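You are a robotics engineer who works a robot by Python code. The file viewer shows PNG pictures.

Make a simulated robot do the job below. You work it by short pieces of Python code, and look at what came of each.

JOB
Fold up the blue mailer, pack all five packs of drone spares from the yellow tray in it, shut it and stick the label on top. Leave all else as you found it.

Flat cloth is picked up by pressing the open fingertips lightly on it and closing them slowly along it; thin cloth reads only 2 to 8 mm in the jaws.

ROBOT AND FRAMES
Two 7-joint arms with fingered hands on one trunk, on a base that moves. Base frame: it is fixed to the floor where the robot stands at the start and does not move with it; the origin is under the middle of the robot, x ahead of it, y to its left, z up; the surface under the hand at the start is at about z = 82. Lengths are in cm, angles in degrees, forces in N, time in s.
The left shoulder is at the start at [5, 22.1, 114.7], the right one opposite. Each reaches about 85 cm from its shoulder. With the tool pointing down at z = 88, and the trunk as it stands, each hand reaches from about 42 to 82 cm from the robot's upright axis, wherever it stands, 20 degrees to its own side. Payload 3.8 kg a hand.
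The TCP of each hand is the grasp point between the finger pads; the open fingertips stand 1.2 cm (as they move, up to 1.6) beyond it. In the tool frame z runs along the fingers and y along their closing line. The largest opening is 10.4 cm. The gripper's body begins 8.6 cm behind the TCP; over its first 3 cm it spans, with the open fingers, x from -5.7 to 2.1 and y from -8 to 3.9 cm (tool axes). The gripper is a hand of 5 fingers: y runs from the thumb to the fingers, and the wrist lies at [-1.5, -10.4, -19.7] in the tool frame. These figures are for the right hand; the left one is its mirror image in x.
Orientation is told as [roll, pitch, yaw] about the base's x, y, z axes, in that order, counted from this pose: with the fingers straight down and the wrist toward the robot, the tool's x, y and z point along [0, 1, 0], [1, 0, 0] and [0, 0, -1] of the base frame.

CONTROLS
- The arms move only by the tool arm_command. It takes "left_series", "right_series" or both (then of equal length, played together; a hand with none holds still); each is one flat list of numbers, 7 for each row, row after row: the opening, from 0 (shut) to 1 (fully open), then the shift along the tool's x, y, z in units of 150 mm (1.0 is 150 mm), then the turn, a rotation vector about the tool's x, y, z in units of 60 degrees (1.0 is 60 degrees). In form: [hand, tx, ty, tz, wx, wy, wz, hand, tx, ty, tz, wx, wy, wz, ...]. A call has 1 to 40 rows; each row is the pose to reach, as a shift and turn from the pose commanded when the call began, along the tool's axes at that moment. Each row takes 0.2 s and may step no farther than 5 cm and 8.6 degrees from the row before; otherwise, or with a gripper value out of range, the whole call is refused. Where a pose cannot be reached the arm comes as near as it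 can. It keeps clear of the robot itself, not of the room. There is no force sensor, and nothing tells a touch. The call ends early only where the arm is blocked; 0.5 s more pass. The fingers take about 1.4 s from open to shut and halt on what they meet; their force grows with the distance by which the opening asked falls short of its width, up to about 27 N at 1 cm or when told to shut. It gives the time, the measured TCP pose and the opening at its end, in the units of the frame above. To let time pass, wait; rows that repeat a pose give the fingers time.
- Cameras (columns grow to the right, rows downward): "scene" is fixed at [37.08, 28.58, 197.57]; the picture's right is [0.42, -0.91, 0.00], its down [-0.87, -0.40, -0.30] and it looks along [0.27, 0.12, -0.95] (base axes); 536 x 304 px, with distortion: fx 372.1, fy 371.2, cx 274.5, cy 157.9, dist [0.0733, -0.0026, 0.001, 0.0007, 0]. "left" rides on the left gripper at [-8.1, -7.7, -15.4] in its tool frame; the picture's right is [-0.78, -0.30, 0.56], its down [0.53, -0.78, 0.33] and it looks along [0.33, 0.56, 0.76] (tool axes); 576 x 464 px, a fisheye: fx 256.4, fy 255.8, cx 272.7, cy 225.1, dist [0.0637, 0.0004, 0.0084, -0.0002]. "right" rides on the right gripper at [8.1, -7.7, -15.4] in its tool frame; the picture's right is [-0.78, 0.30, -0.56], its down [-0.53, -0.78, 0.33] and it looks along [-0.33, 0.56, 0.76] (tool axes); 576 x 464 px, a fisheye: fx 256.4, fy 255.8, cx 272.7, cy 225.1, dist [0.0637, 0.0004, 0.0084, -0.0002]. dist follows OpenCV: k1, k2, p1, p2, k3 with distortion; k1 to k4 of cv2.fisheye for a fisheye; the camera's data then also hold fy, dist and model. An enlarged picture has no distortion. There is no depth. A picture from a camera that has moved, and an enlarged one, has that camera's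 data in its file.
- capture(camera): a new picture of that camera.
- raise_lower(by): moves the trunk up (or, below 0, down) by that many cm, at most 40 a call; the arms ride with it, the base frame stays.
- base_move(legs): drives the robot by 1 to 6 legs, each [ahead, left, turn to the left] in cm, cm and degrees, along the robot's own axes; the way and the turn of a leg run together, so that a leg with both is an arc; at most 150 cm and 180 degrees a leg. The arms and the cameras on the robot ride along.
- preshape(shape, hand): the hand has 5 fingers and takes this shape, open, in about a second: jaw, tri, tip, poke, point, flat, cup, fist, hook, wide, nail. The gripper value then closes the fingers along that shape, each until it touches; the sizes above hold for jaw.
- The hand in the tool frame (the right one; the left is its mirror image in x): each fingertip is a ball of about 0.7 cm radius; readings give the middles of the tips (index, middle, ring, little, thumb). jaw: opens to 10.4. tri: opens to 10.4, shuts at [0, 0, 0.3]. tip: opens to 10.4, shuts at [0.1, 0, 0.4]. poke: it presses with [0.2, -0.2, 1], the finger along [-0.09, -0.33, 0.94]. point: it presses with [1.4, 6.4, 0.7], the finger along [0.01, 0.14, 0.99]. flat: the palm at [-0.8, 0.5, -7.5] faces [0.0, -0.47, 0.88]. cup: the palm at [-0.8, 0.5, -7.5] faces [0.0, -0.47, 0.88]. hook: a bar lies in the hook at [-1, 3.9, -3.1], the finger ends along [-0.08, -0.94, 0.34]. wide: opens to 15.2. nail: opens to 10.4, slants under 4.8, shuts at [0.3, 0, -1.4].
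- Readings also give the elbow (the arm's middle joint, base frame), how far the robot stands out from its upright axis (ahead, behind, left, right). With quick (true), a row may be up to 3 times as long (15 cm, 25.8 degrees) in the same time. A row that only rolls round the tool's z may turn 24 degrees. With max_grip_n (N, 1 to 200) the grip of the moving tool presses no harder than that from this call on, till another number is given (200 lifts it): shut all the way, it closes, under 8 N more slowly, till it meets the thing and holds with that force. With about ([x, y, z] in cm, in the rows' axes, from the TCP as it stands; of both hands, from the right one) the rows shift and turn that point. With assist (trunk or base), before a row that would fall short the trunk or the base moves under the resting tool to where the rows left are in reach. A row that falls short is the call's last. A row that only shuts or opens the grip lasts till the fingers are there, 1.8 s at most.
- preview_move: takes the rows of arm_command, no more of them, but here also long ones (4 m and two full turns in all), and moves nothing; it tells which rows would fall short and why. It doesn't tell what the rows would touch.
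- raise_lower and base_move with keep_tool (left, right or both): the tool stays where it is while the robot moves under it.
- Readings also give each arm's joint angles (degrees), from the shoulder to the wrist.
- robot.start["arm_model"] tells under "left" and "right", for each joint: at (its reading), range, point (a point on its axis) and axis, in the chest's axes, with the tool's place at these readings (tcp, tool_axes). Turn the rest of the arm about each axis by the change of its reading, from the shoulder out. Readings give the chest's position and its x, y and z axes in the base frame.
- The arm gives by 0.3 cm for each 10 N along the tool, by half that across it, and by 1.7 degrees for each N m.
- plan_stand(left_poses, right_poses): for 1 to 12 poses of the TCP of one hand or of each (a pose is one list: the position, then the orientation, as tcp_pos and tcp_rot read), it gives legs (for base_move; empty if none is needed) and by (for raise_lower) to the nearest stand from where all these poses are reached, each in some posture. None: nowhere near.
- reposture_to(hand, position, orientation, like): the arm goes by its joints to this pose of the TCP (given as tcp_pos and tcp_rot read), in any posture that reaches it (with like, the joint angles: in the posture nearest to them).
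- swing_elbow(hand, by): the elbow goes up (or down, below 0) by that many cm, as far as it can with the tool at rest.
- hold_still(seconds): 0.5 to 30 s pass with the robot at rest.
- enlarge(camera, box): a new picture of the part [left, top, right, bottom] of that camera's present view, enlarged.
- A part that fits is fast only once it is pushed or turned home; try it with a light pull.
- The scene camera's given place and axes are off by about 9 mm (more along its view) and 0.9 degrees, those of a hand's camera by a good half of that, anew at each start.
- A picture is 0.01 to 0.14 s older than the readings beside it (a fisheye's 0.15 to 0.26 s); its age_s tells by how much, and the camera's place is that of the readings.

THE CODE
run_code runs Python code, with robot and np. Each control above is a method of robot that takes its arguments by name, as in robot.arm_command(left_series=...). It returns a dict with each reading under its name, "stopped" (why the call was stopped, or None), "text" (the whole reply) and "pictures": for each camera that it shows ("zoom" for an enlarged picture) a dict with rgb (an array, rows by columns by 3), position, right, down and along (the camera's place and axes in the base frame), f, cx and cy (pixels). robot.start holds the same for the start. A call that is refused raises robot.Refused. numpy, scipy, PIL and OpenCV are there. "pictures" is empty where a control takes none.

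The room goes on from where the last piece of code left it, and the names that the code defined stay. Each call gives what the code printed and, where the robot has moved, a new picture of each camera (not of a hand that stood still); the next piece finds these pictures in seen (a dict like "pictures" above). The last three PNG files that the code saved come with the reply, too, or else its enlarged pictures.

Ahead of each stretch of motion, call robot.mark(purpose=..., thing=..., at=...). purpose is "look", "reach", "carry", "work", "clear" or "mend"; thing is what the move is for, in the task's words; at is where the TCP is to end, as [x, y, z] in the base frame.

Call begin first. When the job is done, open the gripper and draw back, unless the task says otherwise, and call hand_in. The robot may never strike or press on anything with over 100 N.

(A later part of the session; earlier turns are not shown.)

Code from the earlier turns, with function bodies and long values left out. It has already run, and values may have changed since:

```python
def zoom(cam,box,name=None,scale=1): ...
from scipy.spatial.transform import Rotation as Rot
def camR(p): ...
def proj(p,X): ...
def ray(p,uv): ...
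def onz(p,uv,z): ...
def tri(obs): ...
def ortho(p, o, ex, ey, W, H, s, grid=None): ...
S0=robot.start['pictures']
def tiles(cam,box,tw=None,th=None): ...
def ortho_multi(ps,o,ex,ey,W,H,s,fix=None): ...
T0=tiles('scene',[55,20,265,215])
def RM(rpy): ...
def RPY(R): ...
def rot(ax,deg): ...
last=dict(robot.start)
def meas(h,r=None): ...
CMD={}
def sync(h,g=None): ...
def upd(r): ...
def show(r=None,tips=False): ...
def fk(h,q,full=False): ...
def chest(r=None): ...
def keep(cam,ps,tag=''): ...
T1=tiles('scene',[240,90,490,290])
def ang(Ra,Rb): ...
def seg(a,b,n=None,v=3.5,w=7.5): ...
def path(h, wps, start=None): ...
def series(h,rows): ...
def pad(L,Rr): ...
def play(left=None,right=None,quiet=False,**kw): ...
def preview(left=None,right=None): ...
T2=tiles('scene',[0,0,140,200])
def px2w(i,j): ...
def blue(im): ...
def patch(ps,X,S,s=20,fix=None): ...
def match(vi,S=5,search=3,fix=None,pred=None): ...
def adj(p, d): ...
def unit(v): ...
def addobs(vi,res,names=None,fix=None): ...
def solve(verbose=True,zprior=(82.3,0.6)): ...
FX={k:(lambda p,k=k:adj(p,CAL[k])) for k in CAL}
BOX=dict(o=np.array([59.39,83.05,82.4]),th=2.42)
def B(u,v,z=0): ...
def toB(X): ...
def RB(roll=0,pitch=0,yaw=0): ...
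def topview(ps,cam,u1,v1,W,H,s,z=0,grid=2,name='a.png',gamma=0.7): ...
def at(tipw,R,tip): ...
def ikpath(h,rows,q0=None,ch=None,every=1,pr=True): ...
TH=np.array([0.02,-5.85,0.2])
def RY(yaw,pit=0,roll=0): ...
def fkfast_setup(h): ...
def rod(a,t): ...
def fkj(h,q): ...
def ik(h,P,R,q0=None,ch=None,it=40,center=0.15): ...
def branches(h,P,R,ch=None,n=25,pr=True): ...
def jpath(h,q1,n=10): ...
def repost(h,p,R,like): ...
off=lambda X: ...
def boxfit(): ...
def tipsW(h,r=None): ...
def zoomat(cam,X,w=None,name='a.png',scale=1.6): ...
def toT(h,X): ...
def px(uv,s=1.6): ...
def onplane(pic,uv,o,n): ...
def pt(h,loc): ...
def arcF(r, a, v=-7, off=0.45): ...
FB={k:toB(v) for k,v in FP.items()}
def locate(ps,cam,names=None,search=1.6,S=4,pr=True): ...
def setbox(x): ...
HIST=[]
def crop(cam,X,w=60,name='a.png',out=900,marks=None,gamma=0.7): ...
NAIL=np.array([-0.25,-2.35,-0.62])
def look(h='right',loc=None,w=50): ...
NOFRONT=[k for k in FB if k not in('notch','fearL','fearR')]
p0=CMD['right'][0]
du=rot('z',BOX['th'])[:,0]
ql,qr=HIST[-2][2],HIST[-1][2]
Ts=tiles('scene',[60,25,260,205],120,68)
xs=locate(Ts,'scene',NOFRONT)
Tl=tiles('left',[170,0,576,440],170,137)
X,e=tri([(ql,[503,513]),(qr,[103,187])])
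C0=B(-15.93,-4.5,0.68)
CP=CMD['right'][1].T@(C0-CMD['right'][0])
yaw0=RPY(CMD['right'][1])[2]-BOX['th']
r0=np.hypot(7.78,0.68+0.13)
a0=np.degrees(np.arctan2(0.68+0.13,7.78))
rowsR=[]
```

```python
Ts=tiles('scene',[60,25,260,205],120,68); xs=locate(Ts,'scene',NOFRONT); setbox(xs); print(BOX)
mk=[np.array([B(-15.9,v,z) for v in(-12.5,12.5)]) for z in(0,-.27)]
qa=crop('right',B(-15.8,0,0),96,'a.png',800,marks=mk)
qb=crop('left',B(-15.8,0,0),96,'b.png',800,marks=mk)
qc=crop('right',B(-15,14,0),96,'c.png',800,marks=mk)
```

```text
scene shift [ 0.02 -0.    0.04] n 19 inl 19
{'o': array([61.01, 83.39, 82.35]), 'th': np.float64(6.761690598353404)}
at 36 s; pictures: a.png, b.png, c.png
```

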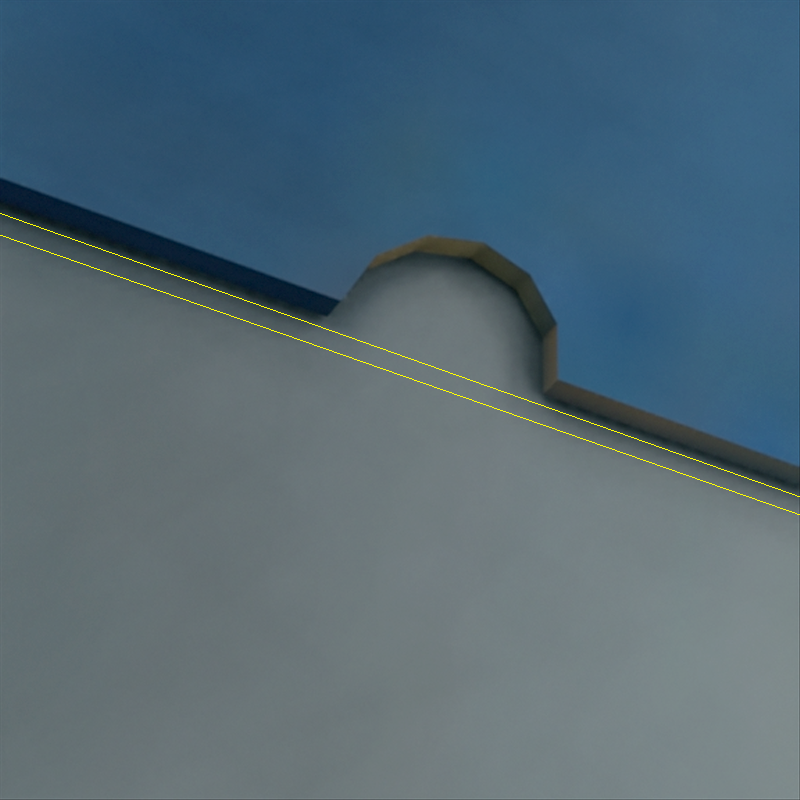

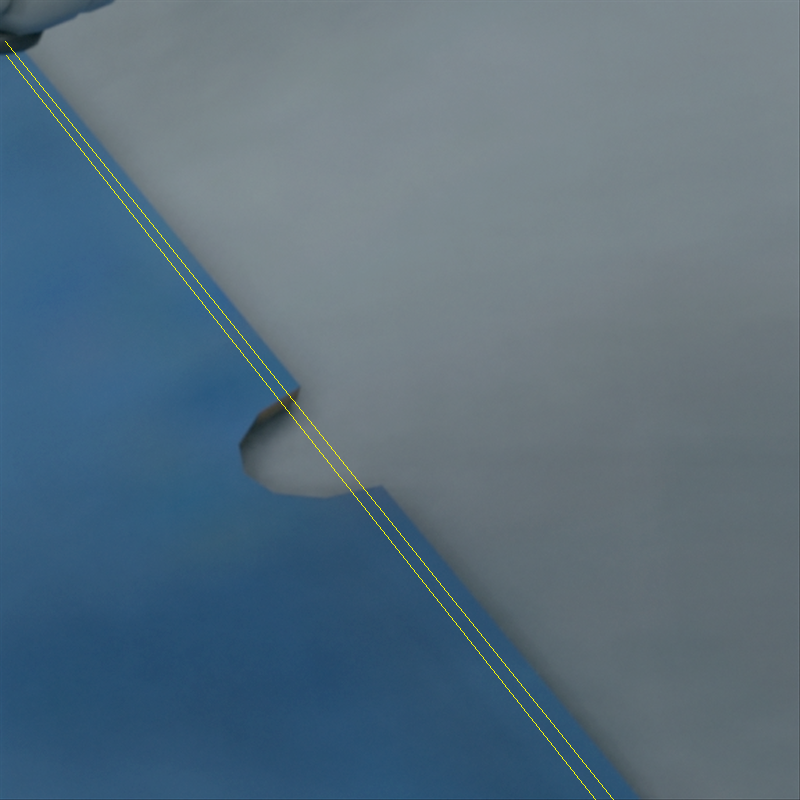

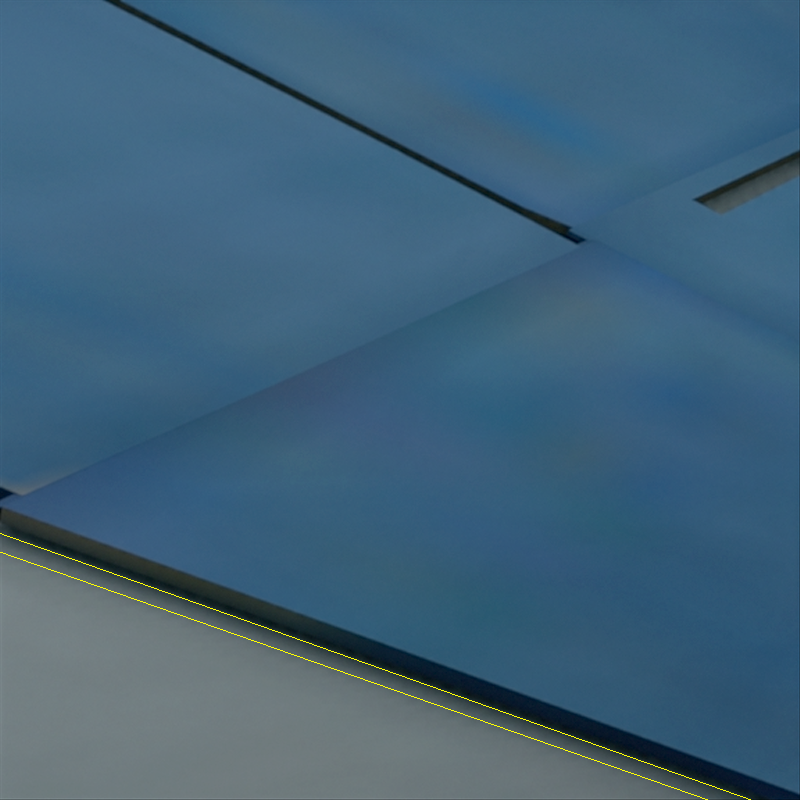

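```python
for nm,a,b in[('notchR',[557,380],[300,385]),('notchL',[341,301],[381,485])]:
    X,e=tri([(qa,a),(qb,b)]); print(nm,toB(X),np.round(e,2))
mk=[np.array([B(u,v,0) for u,v in[(-6,11.95),(-2.7,11.95),(-2.7,12.4),(-6,12.4),(-6,11.95)]])]
qa=crop('right',B(-6,12.2,0),50,'a.png',700,marks=mk)
qb=crop('left',B(-6,12.2,0),96,'b.png',700,marks=mk)
```

```text
notchR [-15.87  -0.97   0.4 ] [0.02 0.02]
notchL [-15.87   1.19   0.4 ] [0.02 0.02]
at 36 s; pictures: a.png, b.png
```

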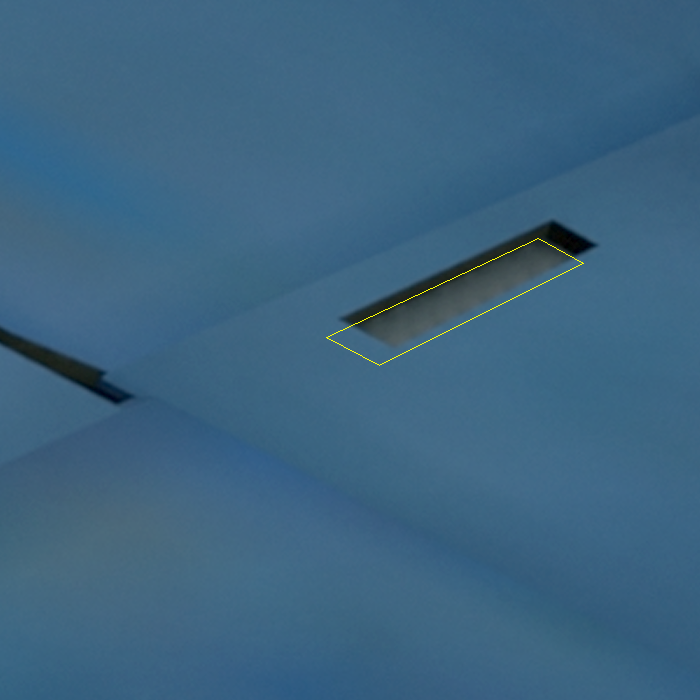

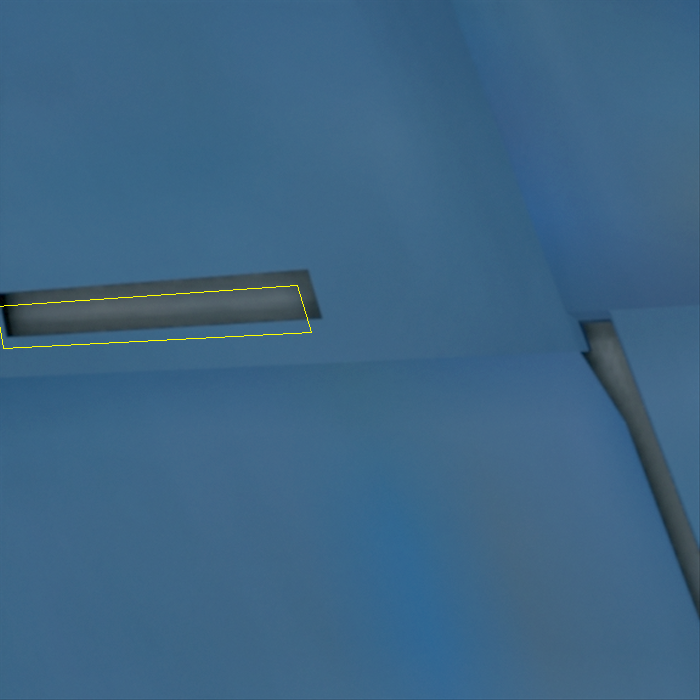

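```python
I=topview(T0+T1+T2[:0],'scene',-10,45,110,22,11,z=-0.27,grid=4,name='a.png')
Tr=tiles('right',[0,250,420,464],170,137)
I=topview(Tr,'right',-10,45,110,22,11,z=-0.27,grid=4,name='b.png')
Tl=tiles('left',[380,0,576,464],170,137)
I=topview(Tl,'left',-10,45,110,22,11,z=-0.27,grid=4,name='c.png')
```

```text
at 36 s; pictures: a.png, b.png, c.png
```

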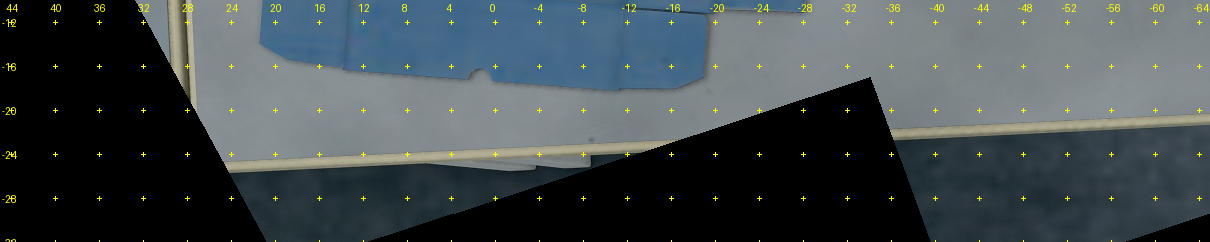

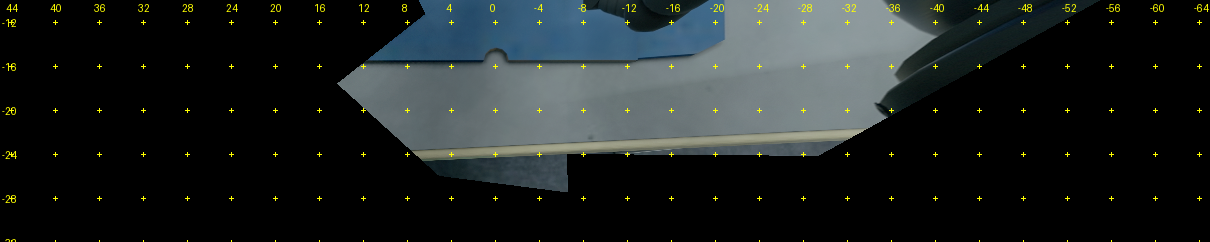

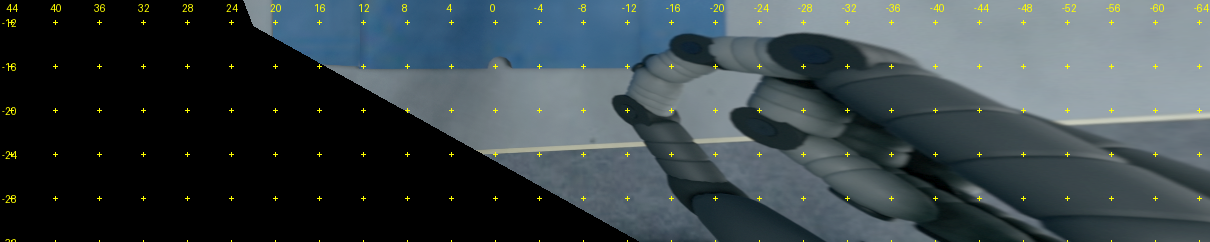

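```python
TAB=dict(o=B(-24.4,0,-0.27),th=BOX['th']+2.8)
def toTab(X): return (np.array(X)-TAB['o'])@rot('z',TAB['th'])
robot.mark(purpose='mend',thing='blue mailer',at=list(B(2,5,0.7)))
RL=RY(-75); pl=CMD['left'][0]
rowsL=path('left',[(pl+[0,0,1.9],None,None,1.0),(B(2,5,2.3),RL,1.0,0.5),(B(2,5,2.2),RL,1.0,0.5),(B(2,5,0.7),RL,1.0,0.5)])
RR=RY(3,-35)
rowsR=path('right',[(at(B(-17.6,-7.5,3.0),RR,NAIL),RR,0.42,0.7)])
play(rowsL,rowsR,quiet=True,max_grip_n=200); show(tips=True)
print(toB(tipsW('left')))
```

```text
t 38.0 stopped None
left [62.56 88.61 83.48] [  0.2  -0.7 -68.1] w 9.69 jaw err [0.16 0.02 0.43] 0.7 q [71, 23, -62, 62, 85, -62, -43]
   tips [[-0.6, 5.73, 0.31], [1.04, 5.8, 0.35], [2.75, 5.99, 0.03], [4.35, 5.6, -1.88], [-0.07, -6.06, 0.23]]
right [46.52 74.63 86.16] [  0.2 -35.1   9.5] w 4.33 nail err [-0.1   0.12 -0.03] 0.2 q [39, 54, -72, 134, -26, -68, 82]
   tips [[0.04, 2.91, -1.23], [-0.94, -0.43, -4.75], [-2.51, -0.72, -5.62], [-3.56, -0.8, -6.21], [0.1, -3.01, -1.46]]
[[ 3.08 -0.69  0.89]
 [ 4.68 -0.33  0.86]
 [ 6.38 -0.07  1.18]
 [ 7.81  0.75  3.1 ]
 [ 0.51 10.83  0.83]]
at 38 s; pictures: scene, right, left
```

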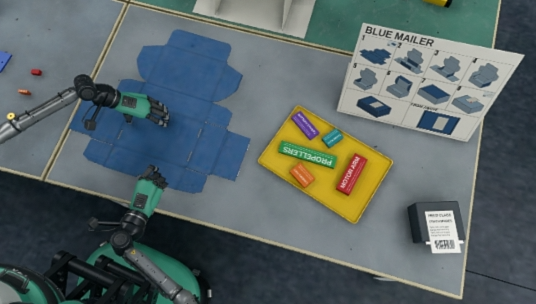

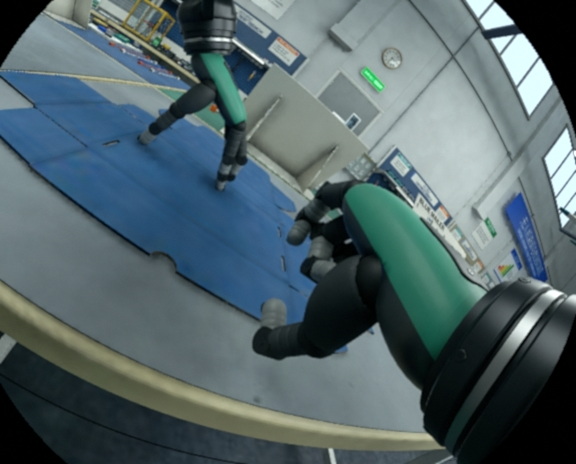

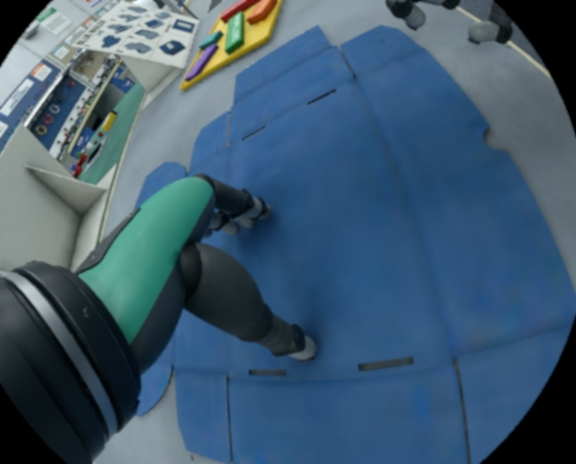

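```python
def legto(x,y,th):
    x0,y0,t0=last['robot x, y, heading']; d=rot('z',t0+(th-t0)/2).T@np.array([x-x0,y-y0,0]); return [float(d[0]),float(d[1]),float(th-t0)]
def drive(x,y,th,**kw):
    x0,y0,t0=last['robot x, y, heading']; r=upd(robot.base_move(legs=[legto(x,y,th)],**kw)); x1,y1,t1=r['robot x, y, heading']
    Rz=rot('z',t1-t0); kt=kw.get('keep_tool')
    for h in('left','right'):
        if kt in(h,'both'): continue
        CMD[h]=[np.array([x1,y1,0])+Rz@(CMD[h][0]-[x0,y0,0]),Rz@CMD[h][1],CMD[h][2]]
    print('robot',r['robot x, y, heading']); show(r); return r
x0,y0,t0=last['robot x, y, heading']
newo=TAB['o']+rot('z',TAB['th'])@[5.4,-1.5,0.27]; Rz=rot('z',2.8)
nr=newo+Rz@(np.array([x0,y0,82.35])-BOX['o']); print(newo,nr,legto(nr[0],nr[1],t0+2.8))
robot.mark(purpose='carry',thing='blue mailer',at=list(newo+Rz@(CMD['left'][0]-BOX['o'])))
drive(nr[0],nr[1],t0+2.8)
x1,y1,t1=last['robot x, y, heading']
BOX['o']=np.array([x1,y1,0])+rot('z',t1-t0)@(BOX['o']-[x0,y0,0]); BOX['th']+=t1-t0
Ts=tiles('scene',[30,60,250,265],120,68); xs=locate(Ts,'scene',NOFRONT,search=2.8)
topview(Ts,'scene',41,31,62,59,14);
```

```text
[42.35 79.94 82.35] [-17.77  75.85  82.35] [-18.779939226687937, -5.615202609199553, 2.8]
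robot [-18.19, 75.81, 4.1]
t 40.4 stopped None
left [43.12 85.05 83.29] [  0.2  -0.9 -65.4] w 9.79 jaw err [ 0.1  -0.43  0.24] 1.0 q [71, 23, -62, 62, 85, -62, -43]
right [28.13 70.5  86.1 ] [  0.1 -35.   12.5] w 4.33 nail err [ 0.11 -0.06 -0.09] 0.3 q [39, 54, -72, 134, -26, -67, 82]
Traceback (most recent call last):
  File "code37", line 18, in <module>
    Ts=tiles('scene',[30,60,250,265],120,68); xs=locate(Ts,'scene',NOFRONT,search=2.8)
                                                 ~~~~~~^^^^^^^^^^^^^^^^^^^^^^^^^^^^^^^
  File "code23", line 16, in locate
    s=least_squares(f,[0,0,0],loss='cauchy')
  File "code23", line 15, in <lambda>
    f=lambda x:(A@rot('z',x[2])[:2,:2].T+x[:2]-Bq).ravel()/0.07
                ~^~~~~~~~~~~~~~~~~~~~~~~
ValueError: matmul: Input operand 1 has a mismatch in its core dimension 0, with gufunc signature (n?,k),(k,m?)->(n?,m?) (size 2 is different from 0)
at 41 s; pictures: scene, right, left, 283_zoom.png, 284_zoom.png, 285_zoom.png
```

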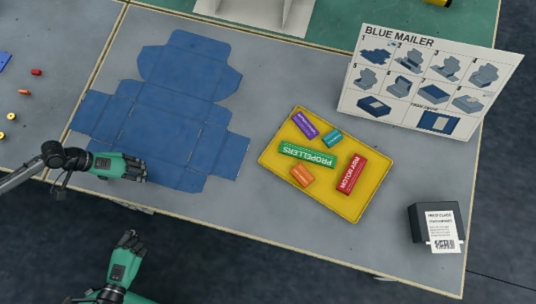

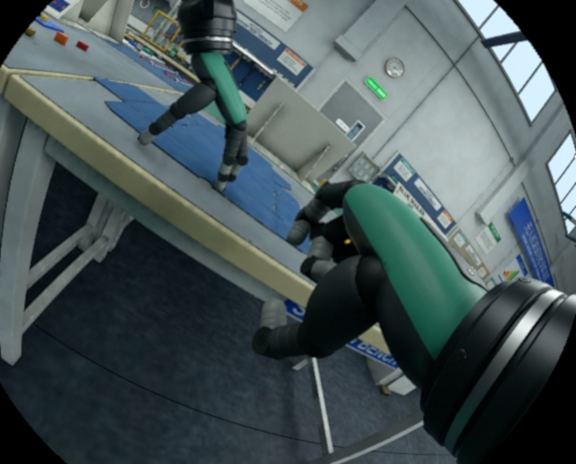

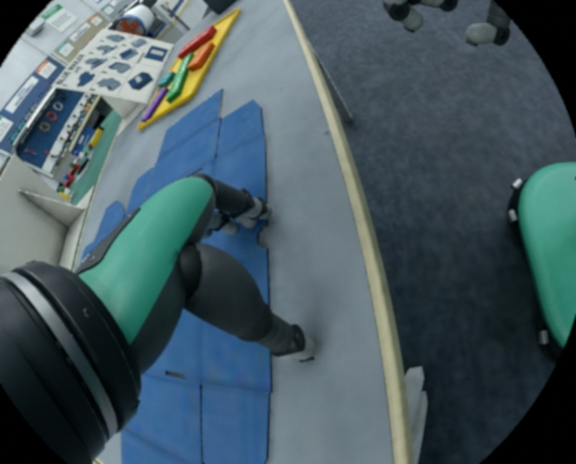

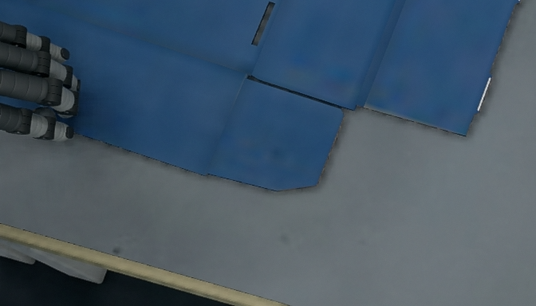

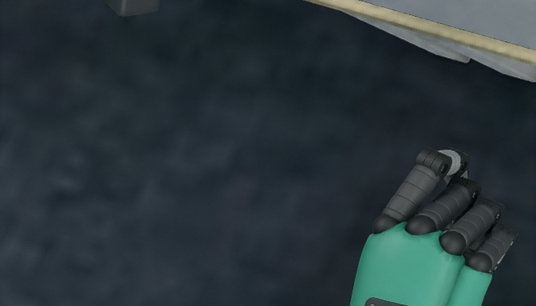

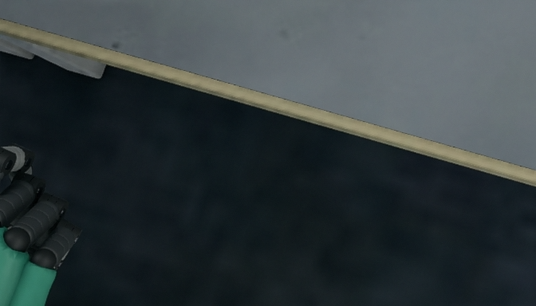

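```python
BOX['o']=np.array([61.01,83.39,82.35]); BOX['th']=6.76
Ts=tiles('scene',[60,25,260,205],120,68); xs=locate(Ts,'scene',NOFRONT); setbox(xs); print(BOX)
# open thumb direction from the first picture
pp=FX['right'](S0['right']); p,R=meas('right',robot.start)
print('IP',(onplane(pp,[[255,343]],p+R[:,0]*0.8,R[:,0])[0]-p)@R)
robot.mark(purpose='mend',thing='blue mailer',at=list(B(2,3,3)))
play(path('left',[(CMD['left'][0]+[0,0,2.6],None,None,1.3)]),quiet=True)
s=B(-64,0,0); drive(s[0],s[1],BOX['th'])
print(toB(tipsW('left')),toB(tipsW('right')))
```

```text
scene shift [-0.01  0.    0.  ] n 21 inl 21
{'o': array([61.  , 83.39, 82.35]), 'th': np.float64(6.7626787859266235)}
IP [ 0.8  -5.3  -2.11]
robot [-2.43, 76.02, 6.7]
t 43.4 stopped None
left [58.59 88.17 85.85] [  0.1  -0.8 -62.7] w 9.77 jaw err [ 0.33 -0.28  0.2 ] 0.8 q [73, 24, -61, 64, 85, -65, -41]
right [44.26 72.79 86.04] [  0.2 -34.9  15.2] w 4.33 nail err [ 0.31 -0.07 -0.15] 0.2 q [39, 54, -72, 134, -26, -67, 82]
[[-0.38 -0.55  3.27]
 [ 1.29 -0.14  3.15]
 [ 2.84  0.39  3.56]
 [ 4.19  1.34  5.47]
 [-3.93 10.77  3.2 ]] [[-16.22  -8.27   6.36]
 [-20.77  -9.95   7.34]
 [-21.26 -11.61   7.88]
 [-21.51 -12.71   8.32]
 [-21.16  -8.95   3.17]]
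at 44 s; pictures: scene, right, left, 290_zoom.png, 291_zoom.png, 292_zoom.png
```

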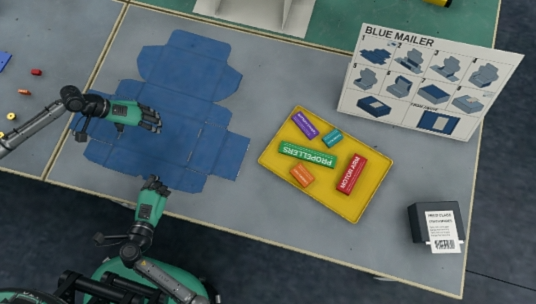

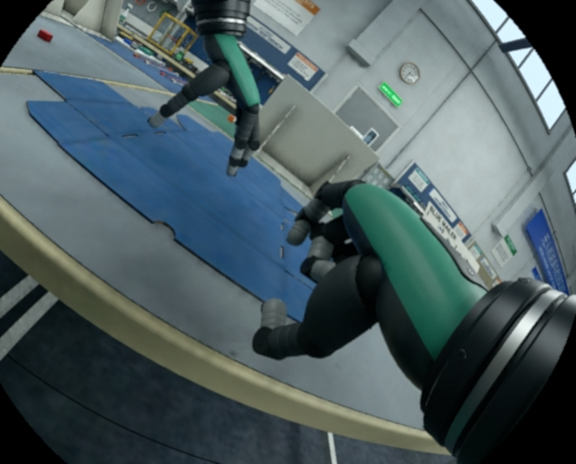

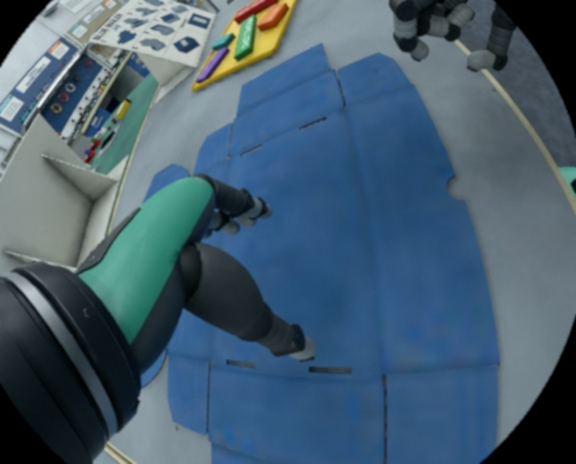

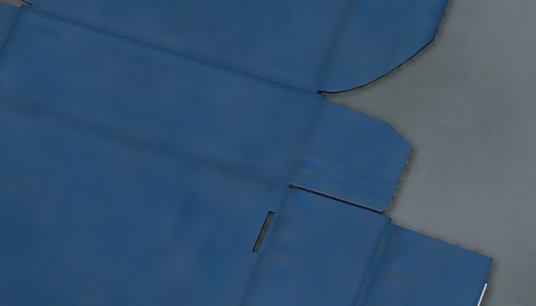

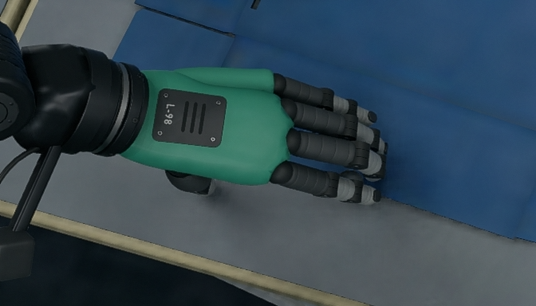

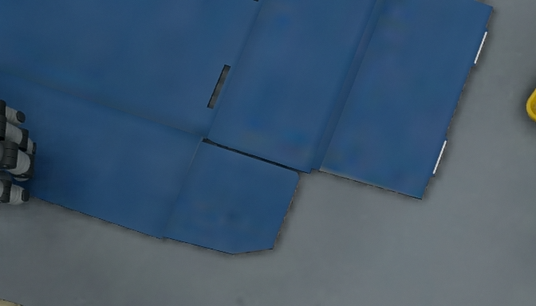

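```python
def resync(h,k=0.75):
    p,R=meas(h); c=CMD[h]; CMD[h]=[c[0]+k*(p-c[0]),Rot.from_rotvec(k*Rot.from_matrix(R@c[1].T).as_rotvec()).as_matrix()@c[1],c[2]]
resync('left',0.85);resync('right',0.85)
V0=-2.8; RL=RY(-75); RR=RY(0,-5)
robot.mark(purpose='mend',thing="mailer's front wall",at=list(at(B(-16.3,V0,0.3),RR,TH)))
rowsL=path('left',[(B(2,3.5,2.2),RL,1.0,1.2),(B(2,3.5,0.3),RL,1.0,0.5)])
rowsR=path('right',[(at(B(-17.6,V0,2.0),RR,TH),RR,1.0,1.0),(at(B(-17.0,V0,0.4),RR,TH),RR,1.0,0.5)])
preview(rowsL,rowsR)
play(rowsL,rowsR,quiet=True); show(tips=True)
print(toB(tipsW('left')),toB(tipsW('right')))
look(loc=TH,w=70);
```

```text
every row is in reach
left fingertips at the last pose, as now bent (base frame): [[64.1, 81.5, 82.5], [65.7, 81.9, 82.4], [67.3, 82.5, 82.8], [68.6, 83.3, 84.7], [60.3, 92.6, 82.6]]
right fingertips at the last pose, as now bent (base frame): [[52.8, 79.7, 85.2], [49.3, 78.3, 88.2], [49.1, 76.7, 89.1], [49.1, 75.6, 89.7], [46.9, 79.0, 84.8]]
t 46.7 stopped None
left [62.57 87.01 83.22] [  0.3  -1.2 -68.3] w 9.63 jaw err [-0.01 -0.09  0.57] 1.2 q [78, 7, -58, 32, 89, -67, -63]
   tips [[-0.6, 5.73, 0.31], [1.1, 5.77, 0.43], [2.75, 5.99, 0.03], [4.35, 5.6, -1.88], [-0.01, -5.9, 0.13]]
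right [50.05 79.16 83.4 ] [-0.1 -5.3  6.7] w 9.16 nail err [-0.17 -0.11 -0.06] 0.3 q [54, 27, -64, 107, 15, -84, 64]
   tips [[0.0, 5.78, 0.17], [-0.94, -0.43, -4.75], [-2.51, -0.72, -5.62], [-3.56, -0.8, -6.21], [0.01, -5.94, 0.13]]
[[ 2.88 -2.29  0.68]
 [ 4.54 -1.89  0.57]
 [ 6.18 -1.67  0.98]
 [ 7.61 -0.84  2.89]
 [ 0.45  9.1   0.62]] [[ -5.61  -2.92   1.41]
 [-12.24  -3.84   5.74]
 [-12.62  -5.41   6.58]
 [-12.75  -6.46   7.17]
 [-17.28  -2.89   0.37]]
nail [-17.18  -2.88   0.31]
at 48 s; pictures: scene, right, left, a.png, b.png
```

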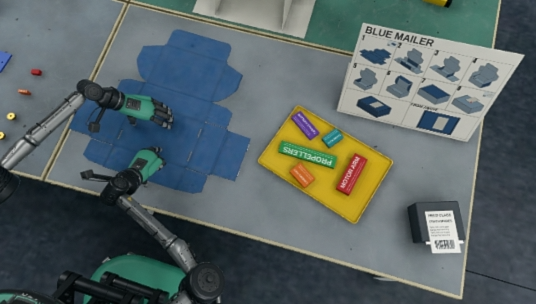

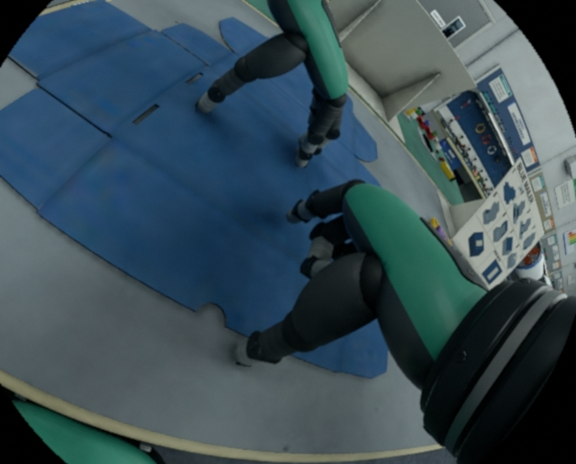

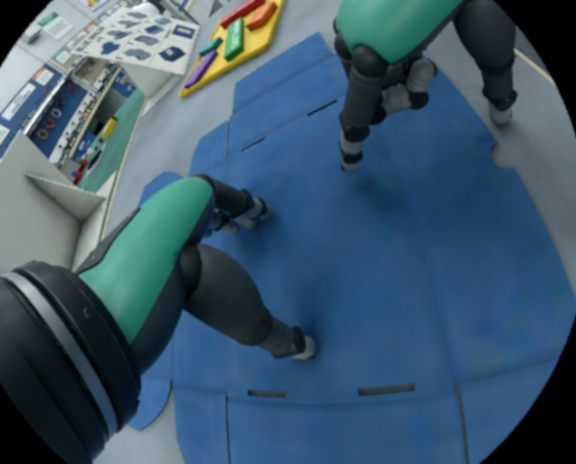

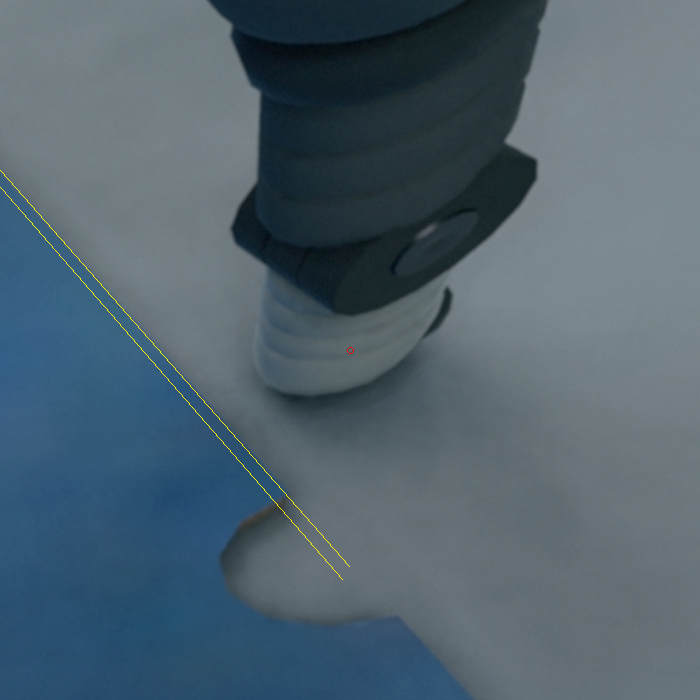

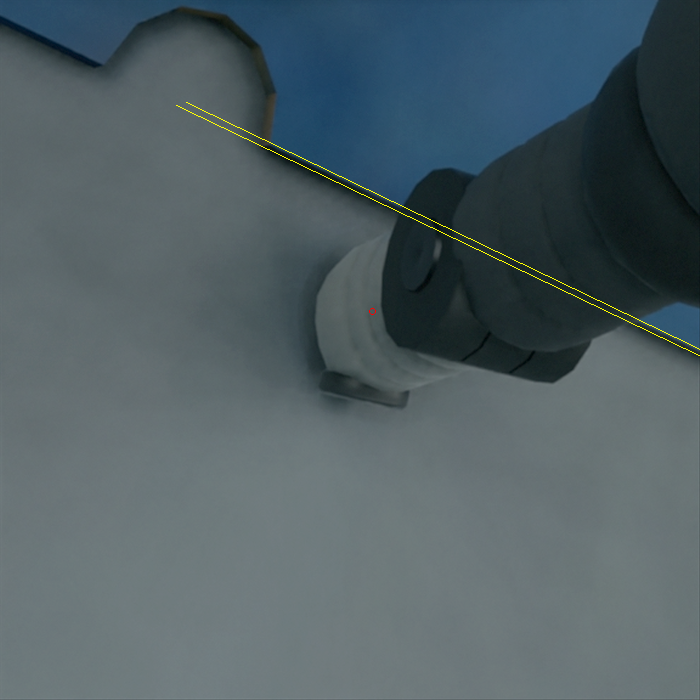

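```python
print(last['chest position'],last['chest axes'],last['trunk travel left (down, up)'],last['robot x, y, heading'])
RR=RY(0,-5)
rowsR=path('right',[(at(B(-16.4,V0,0.38),RR,TH),RR,1.0,0.35),(at(B(-15.8,V0,0.33),RR,TH),RR,1.0,0.3)])
# corner point as it lies in the commanded tool frame, before the preload
CP=TH+RR.T@(rot('z',BOX['th'])@[0.56,0,-0.33])
r_=-8.15-toB(rowsR[-1][0]+RR@CP)[0]; print(r_)
for a,pit in [(0.7,-9),(1.8,-14),(3,-19),(4.5,-24),(6.5,-28),(9,-31),(11.5,-33),(14,-34)]:
    R_=RY(0,pit); rr=r_-0.005*a
    rowsR.append([at(B(-8.15-rr*np.cos(np.radians(a)),V0,7.7*np.sin(np.radians(a))),R_,CP),R_,1.0])
robot.mark(purpose='work',thing="mailer's front wall",at=list(rowsR[-1][0]))
play(None,rowsR,quiet=True); show(tips=True)
print(toB(tipsW('left')),toB(tipsW('right')))
look(loc=TH,w=80);
```

```text
[-1.55, 75.98, 115.31] [[0.9832, 0.1181, -0.1392], [-0.1193, 0.9929, -0.0003], [0.1382, 0.0169, 0.9903]] [-22.5, 23.1] [-2.46, 76.01, 6.8]
7.09
t 50.8 stopped None
left [62.56 87.04 83.17] [  0.3  -1.2 -68.4] w 9.64 jaw err [-0.02 -0.06  0.52] 1.2 q [78, 7, -58, 32, 89, -67, -63]
   tips [[-0.6, 5.73, 0.31], [1.05, 5.95, 0.41], [2.75, 5.99, 0.03], [4.35, 5.6, -1.88], [-0.01, -5.9, 0.13]]
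right [50.29 79.38 87.67] [  0.4 -34.1   6.7] w 9.72 nail err [-0.25  0.07  0.  ] 0.4 q [49, 32, -72, 118, -20, -79, 78]
   tips [[0.0, 5.78, 0.17], [-0.94, -0.43, -4.75], [-2.51, -0.72, -5.62], [-3.56, -0.8, -6.21], [0.02, -5.99, 0.19]]
[[ 2.86 -2.26  0.63]
 [ 4.52 -2.05  0.54]
 [ 6.17 -1.64  0.93]
 [ 7.59 -0.82  2.84]
 [ 0.46  9.14  0.57]] [[ -6.23  -2.72   8.42]
 [-14.13  -3.69   9.01]
 [-14.85  -5.27   9.56]
 [-15.25  -6.32   9.99]
 [-15.97  -2.69   1.8 ]]
nail [-15.84  -2.69   1.87]
at 52 s; pictures: scene, right, a.png, b.png
```

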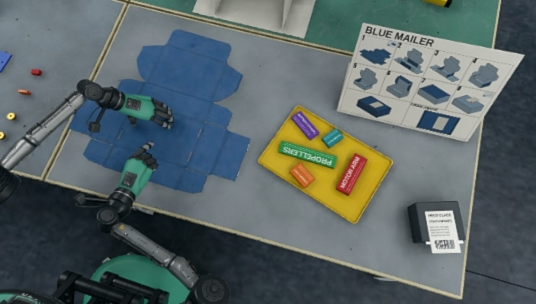

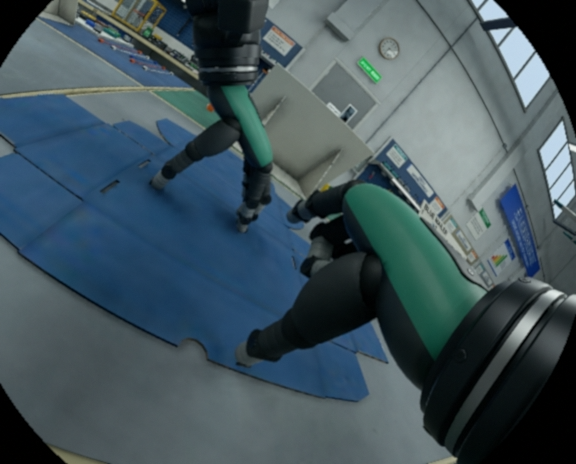

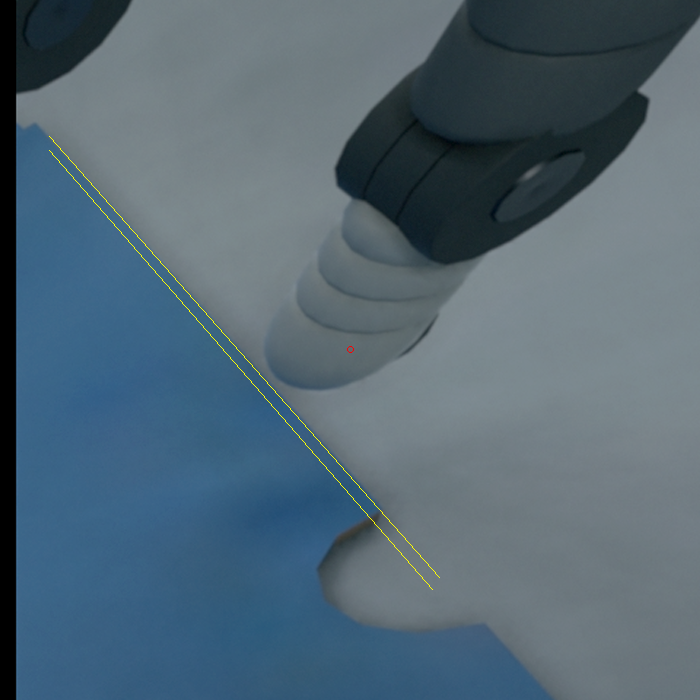

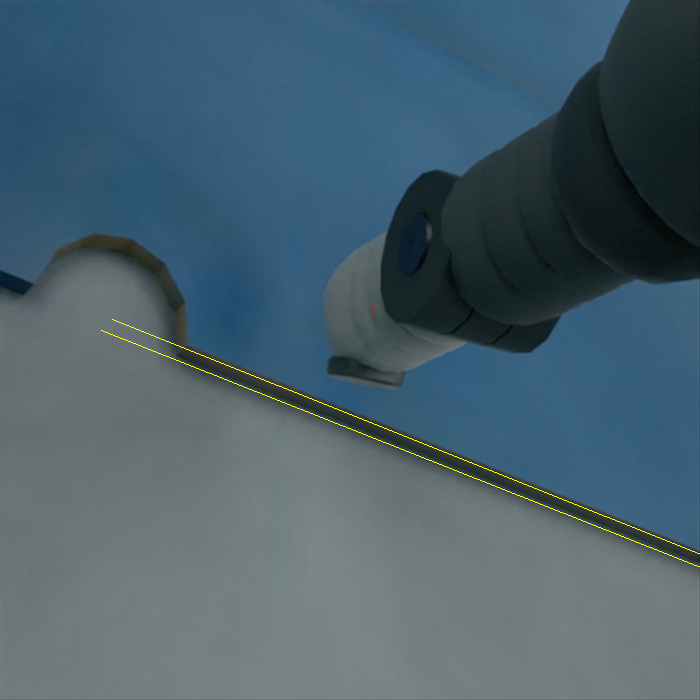

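```python
resync('right',0.6)
Ts=tiles('scene',[60,25,260,205],120,68); xs=locate(Ts,'scene',NOFRONT); setbox(xs)
RP=RY(0,5); MIDL=np.array([1.1,5.9,0.43]); IDX=np.array([0,5.8,0.2])
robot.mark(purpose='reach',thing='blue mailer',at=list(at(B(9.2,-23.4,0.2),RP,IDX)))
pl=CMD['left'][0]
rowsL=path('left',[(pl+[0,0,2.2],None,None,1.2),(at(B(9.3,24,3.0),RP,MIDL),RP,1.0,2.5),(at(B(9.2,24,1.2),RP,MIDL),RP,1.0,1.0),(at(B(9.2,24,0.25),RP,MIDL),RP,1.0,0.5)])
rowsR=path('right',[(CMD['right'][0]+[0,0,1.2],None,None,1.2),(at(B(9.3,-23.4,3.0),RP,IDX),RP,1.0,2.3),(at(B(9.2,-23.4,1.2),RP,IDX),RP,1.0,1.0),(at(B(9.2,-23.4,0.25),RP,IDX),RP,1.0,0.5)])
preview(rowsL,rowsR)
print(min(toB(p+R@TH)[2] for p,R,g in rowsR),min(toB(p+R@TH)[2] for p,R,g in rowsL[2:]))
```

```text
scene shift [-0.   -0.    0.01] n 19 inl 19
every row is in reach
left fingertips at the last pose, as now bent (base frame): [[67.3, 106.5, 82.8], [67.3, 108.2, 82.7], [67.2, 109.9, 83.1], [66.9, 111.4, 85.0], [55.7, 105.7, 83.9]]
right fingertips at the last pose, as now bent (base frame): [[72.8, 61.2, 82.8], [67.2, 59.6, 88.2], [67.2, 58.0, 89.2], [67.2, 56.9, 89.8], [61.1, 59.8, 83.8]]
1.26536440301021 1.5032047578460777
at 55 s; pictures: scene, 312_zoom.png, 313_zoom.png, 314_zoom.png
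```

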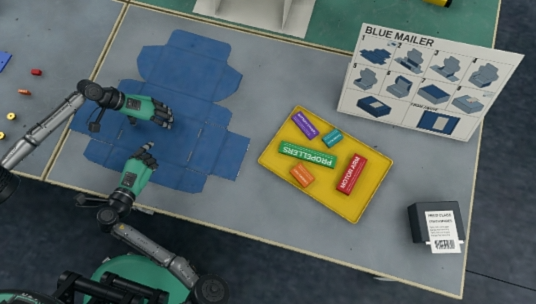

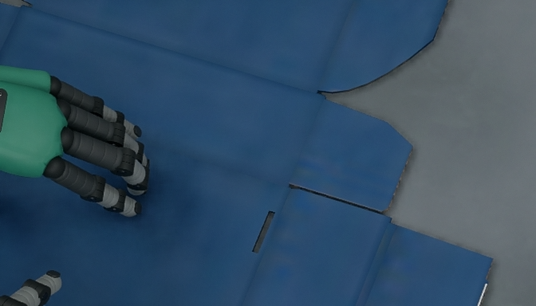

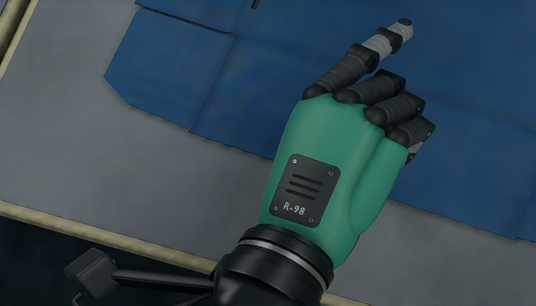

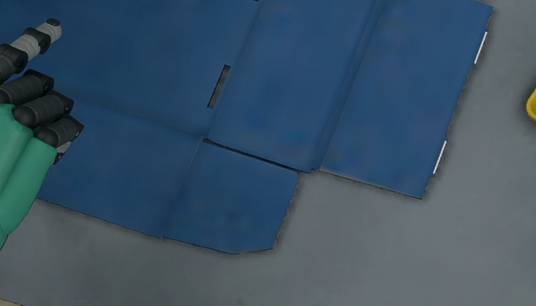

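```python
play(rowsL,rowsR,quiet=True); show(tips=True)
print(toB(tipsW('left')),toB(tipsW('right')))
mk=[np.array([B(u,s*v,0) for u,v in[(8.3,13),(8.3,20.65),(7.9,20.65),(7.55,28.85)]]) for s in(1,-1)]
crop('scene',B(8,-24,0),60,'a.png',600,marks=mk);crop('scene',B(8,24,0),60,'b.png',600,marks=mk);
```

```text
t 61.7 stopped None
left [ 61.53 106.49  83.6 ] [-0.2  4.6  6.6] w 9.78 jaw err [-0.11 -0.03  0.06] 0.5 q [73, 37, -67, 69, 53, -61, 32]
   tips [[-0.6, 5.73, 0.31], [1.05, 5.95, 0.41], [2.75, 5.99, 0.03], [4.35, 5.6, -1.88], [0.02, -5.85, 0.22]]
right [67.   60.45 83.34] [-0.4  5.   6.7] w 9.72 nail err [-0.17 -0.11  0.04] 0.4 q [68, 35, -58, 68, 47, -65, 29]
   tips [[0.0, 5.78, 0.17], [-0.94, -0.43, -4.75], [-2.51, -0.72, -5.62], [-3.56, -0.8, -6.21], [0.02, -5.99, 0.19]]
[[ 8.93 22.26  0.48]
 [ 9.15 23.91  0.36]
 [ 9.22 25.61  0.73]
 [ 8.99 27.22  2.66]
 [-2.6  22.92  1.5 ]] [[  9.   -23.49   0.32]
 [  3.24 -24.39   5.77]
 [  3.02 -25.96   6.67]
 [  3.   -27.     7.27]
 [ -2.73 -23.46   1.32]]
at 63 s; pictures: scene, right, left, a.png, b.png
```

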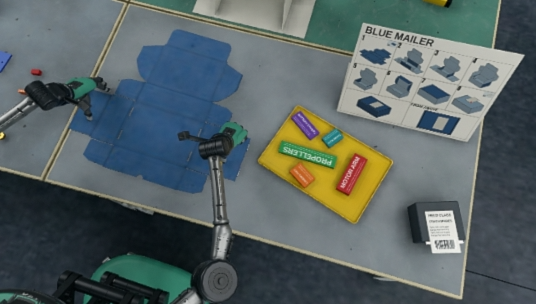

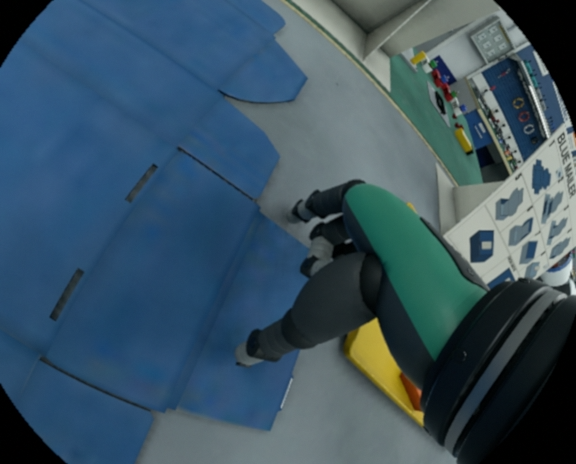

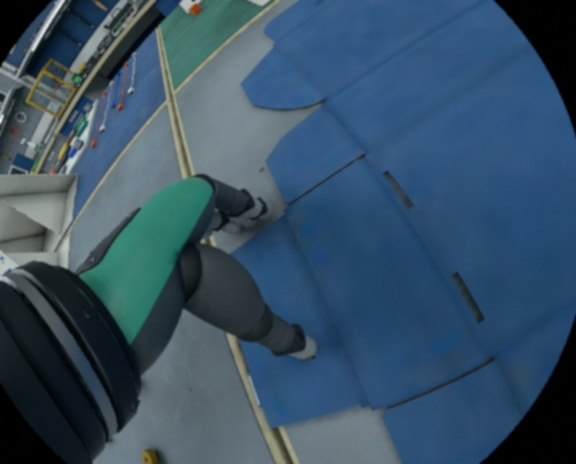

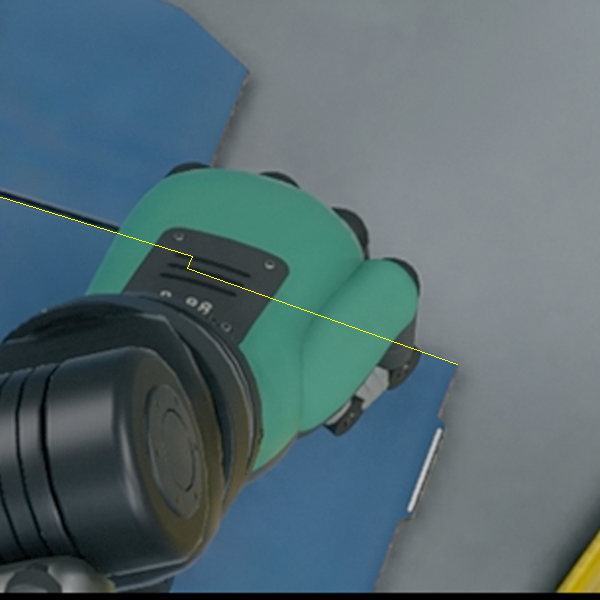

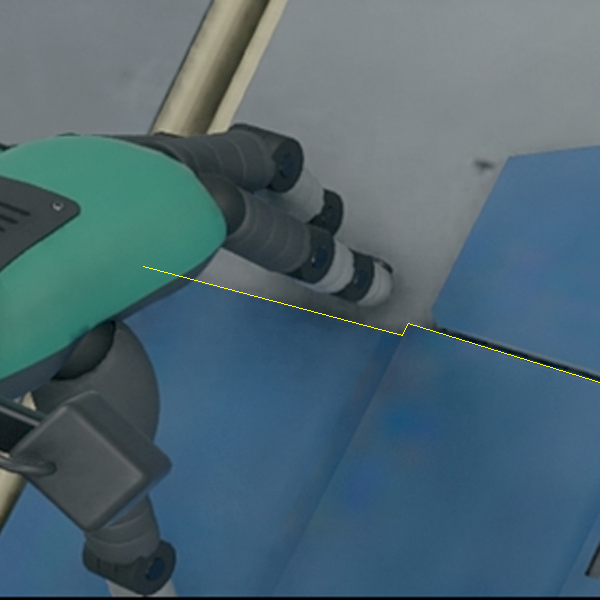

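```python
robot.mark(purpose='carry',thing='blue mailer',at=list(at(B(5.6,-23.4,0.15),RP,IDX)))
rowsL=seg(CMD['left'],[at(B(8.5,24,0.12),RP,MIDL),RP,1.0],2); rowsL+=seg(rowsL[-1],[at(B(3.5,24,0.12),RP,MIDL),RP,1.0],5)
rowsR=seg(CMD['right'],[at(B(8.6,-23.4,0.12),RP,IDX),RP,1.0],2); rowsR+=seg(rowsR[-1],[at(B(5.9,-23.4,0.12),RP,IDX),RP,1.0],5)
play(rowsL,rowsR,quiet=True); show(tips=True)
Bold=dict(BOX)
setbox([-3.6,0,2.8])
Ts=tiles('scene',[50,30,260,215],120,68); xs=locate(Ts,'scene',search=2.5); setbox(xs); print(BOX,toTab(BOX['o']))
print(toB(tipsW('left')),toB(tipsW('right')))
```

```text
t 64.6 stopped None
left [ 55.64 105.75  83.56] [-0.2  4.5  6.5] w 9.51 jaw err [-0.34 -0.1   0.15] 0.6 q [68, 47, -66, 88, 50, -64, 41]
   tips [[-0.61, 5.83, 0.16], [1.11, 5.76, 0.27], [2.75, 5.99, 0.03], [4.35, 5.6, -1.88], [-0.13, -5.88, 0.18]]
right [63.79 60.16 83.53] [-0.3  4.7  6.7] w 9.78 nail err [-0.11 -0.01  0.36] 0.4 q [64, 41, -57, 80, 46, -67, 34]
   tips [[0.04, 5.94, 0.2], [-0.94, -0.43, -4.75], [-2.51, -0.72, -5.62], [-3.56, -0.8, -6.21], [0.02, -5.99, 0.19]]
scene shift [ 0.3  -0.44  0.88] n 20 inl 20
{'o': array([57.79, 82.57, 82.35]), 'th': np.float64(10.446648782415298)} [21.06 -1.47  0.27]
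[[ 7.83 22.17  0.6 ]
 [ 7.87 23.89  0.49]
 [ 8.23 25.51  0.7 ]
 [ 8.1  27.13  2.63]
 [-3.78 23.46  1.49]] [[  7.73 -23.48   0.49]
 [  1.74 -24.04   5.95]
 [  1.42 -25.59   6.85]
 [  1.32 -26.63   7.45]
 [ -4.14 -22.72   1.48]]
at 66 s; pictures: scene, right, left, 327_zoom.png, 328_zoom.png, 329_zoom.png
```

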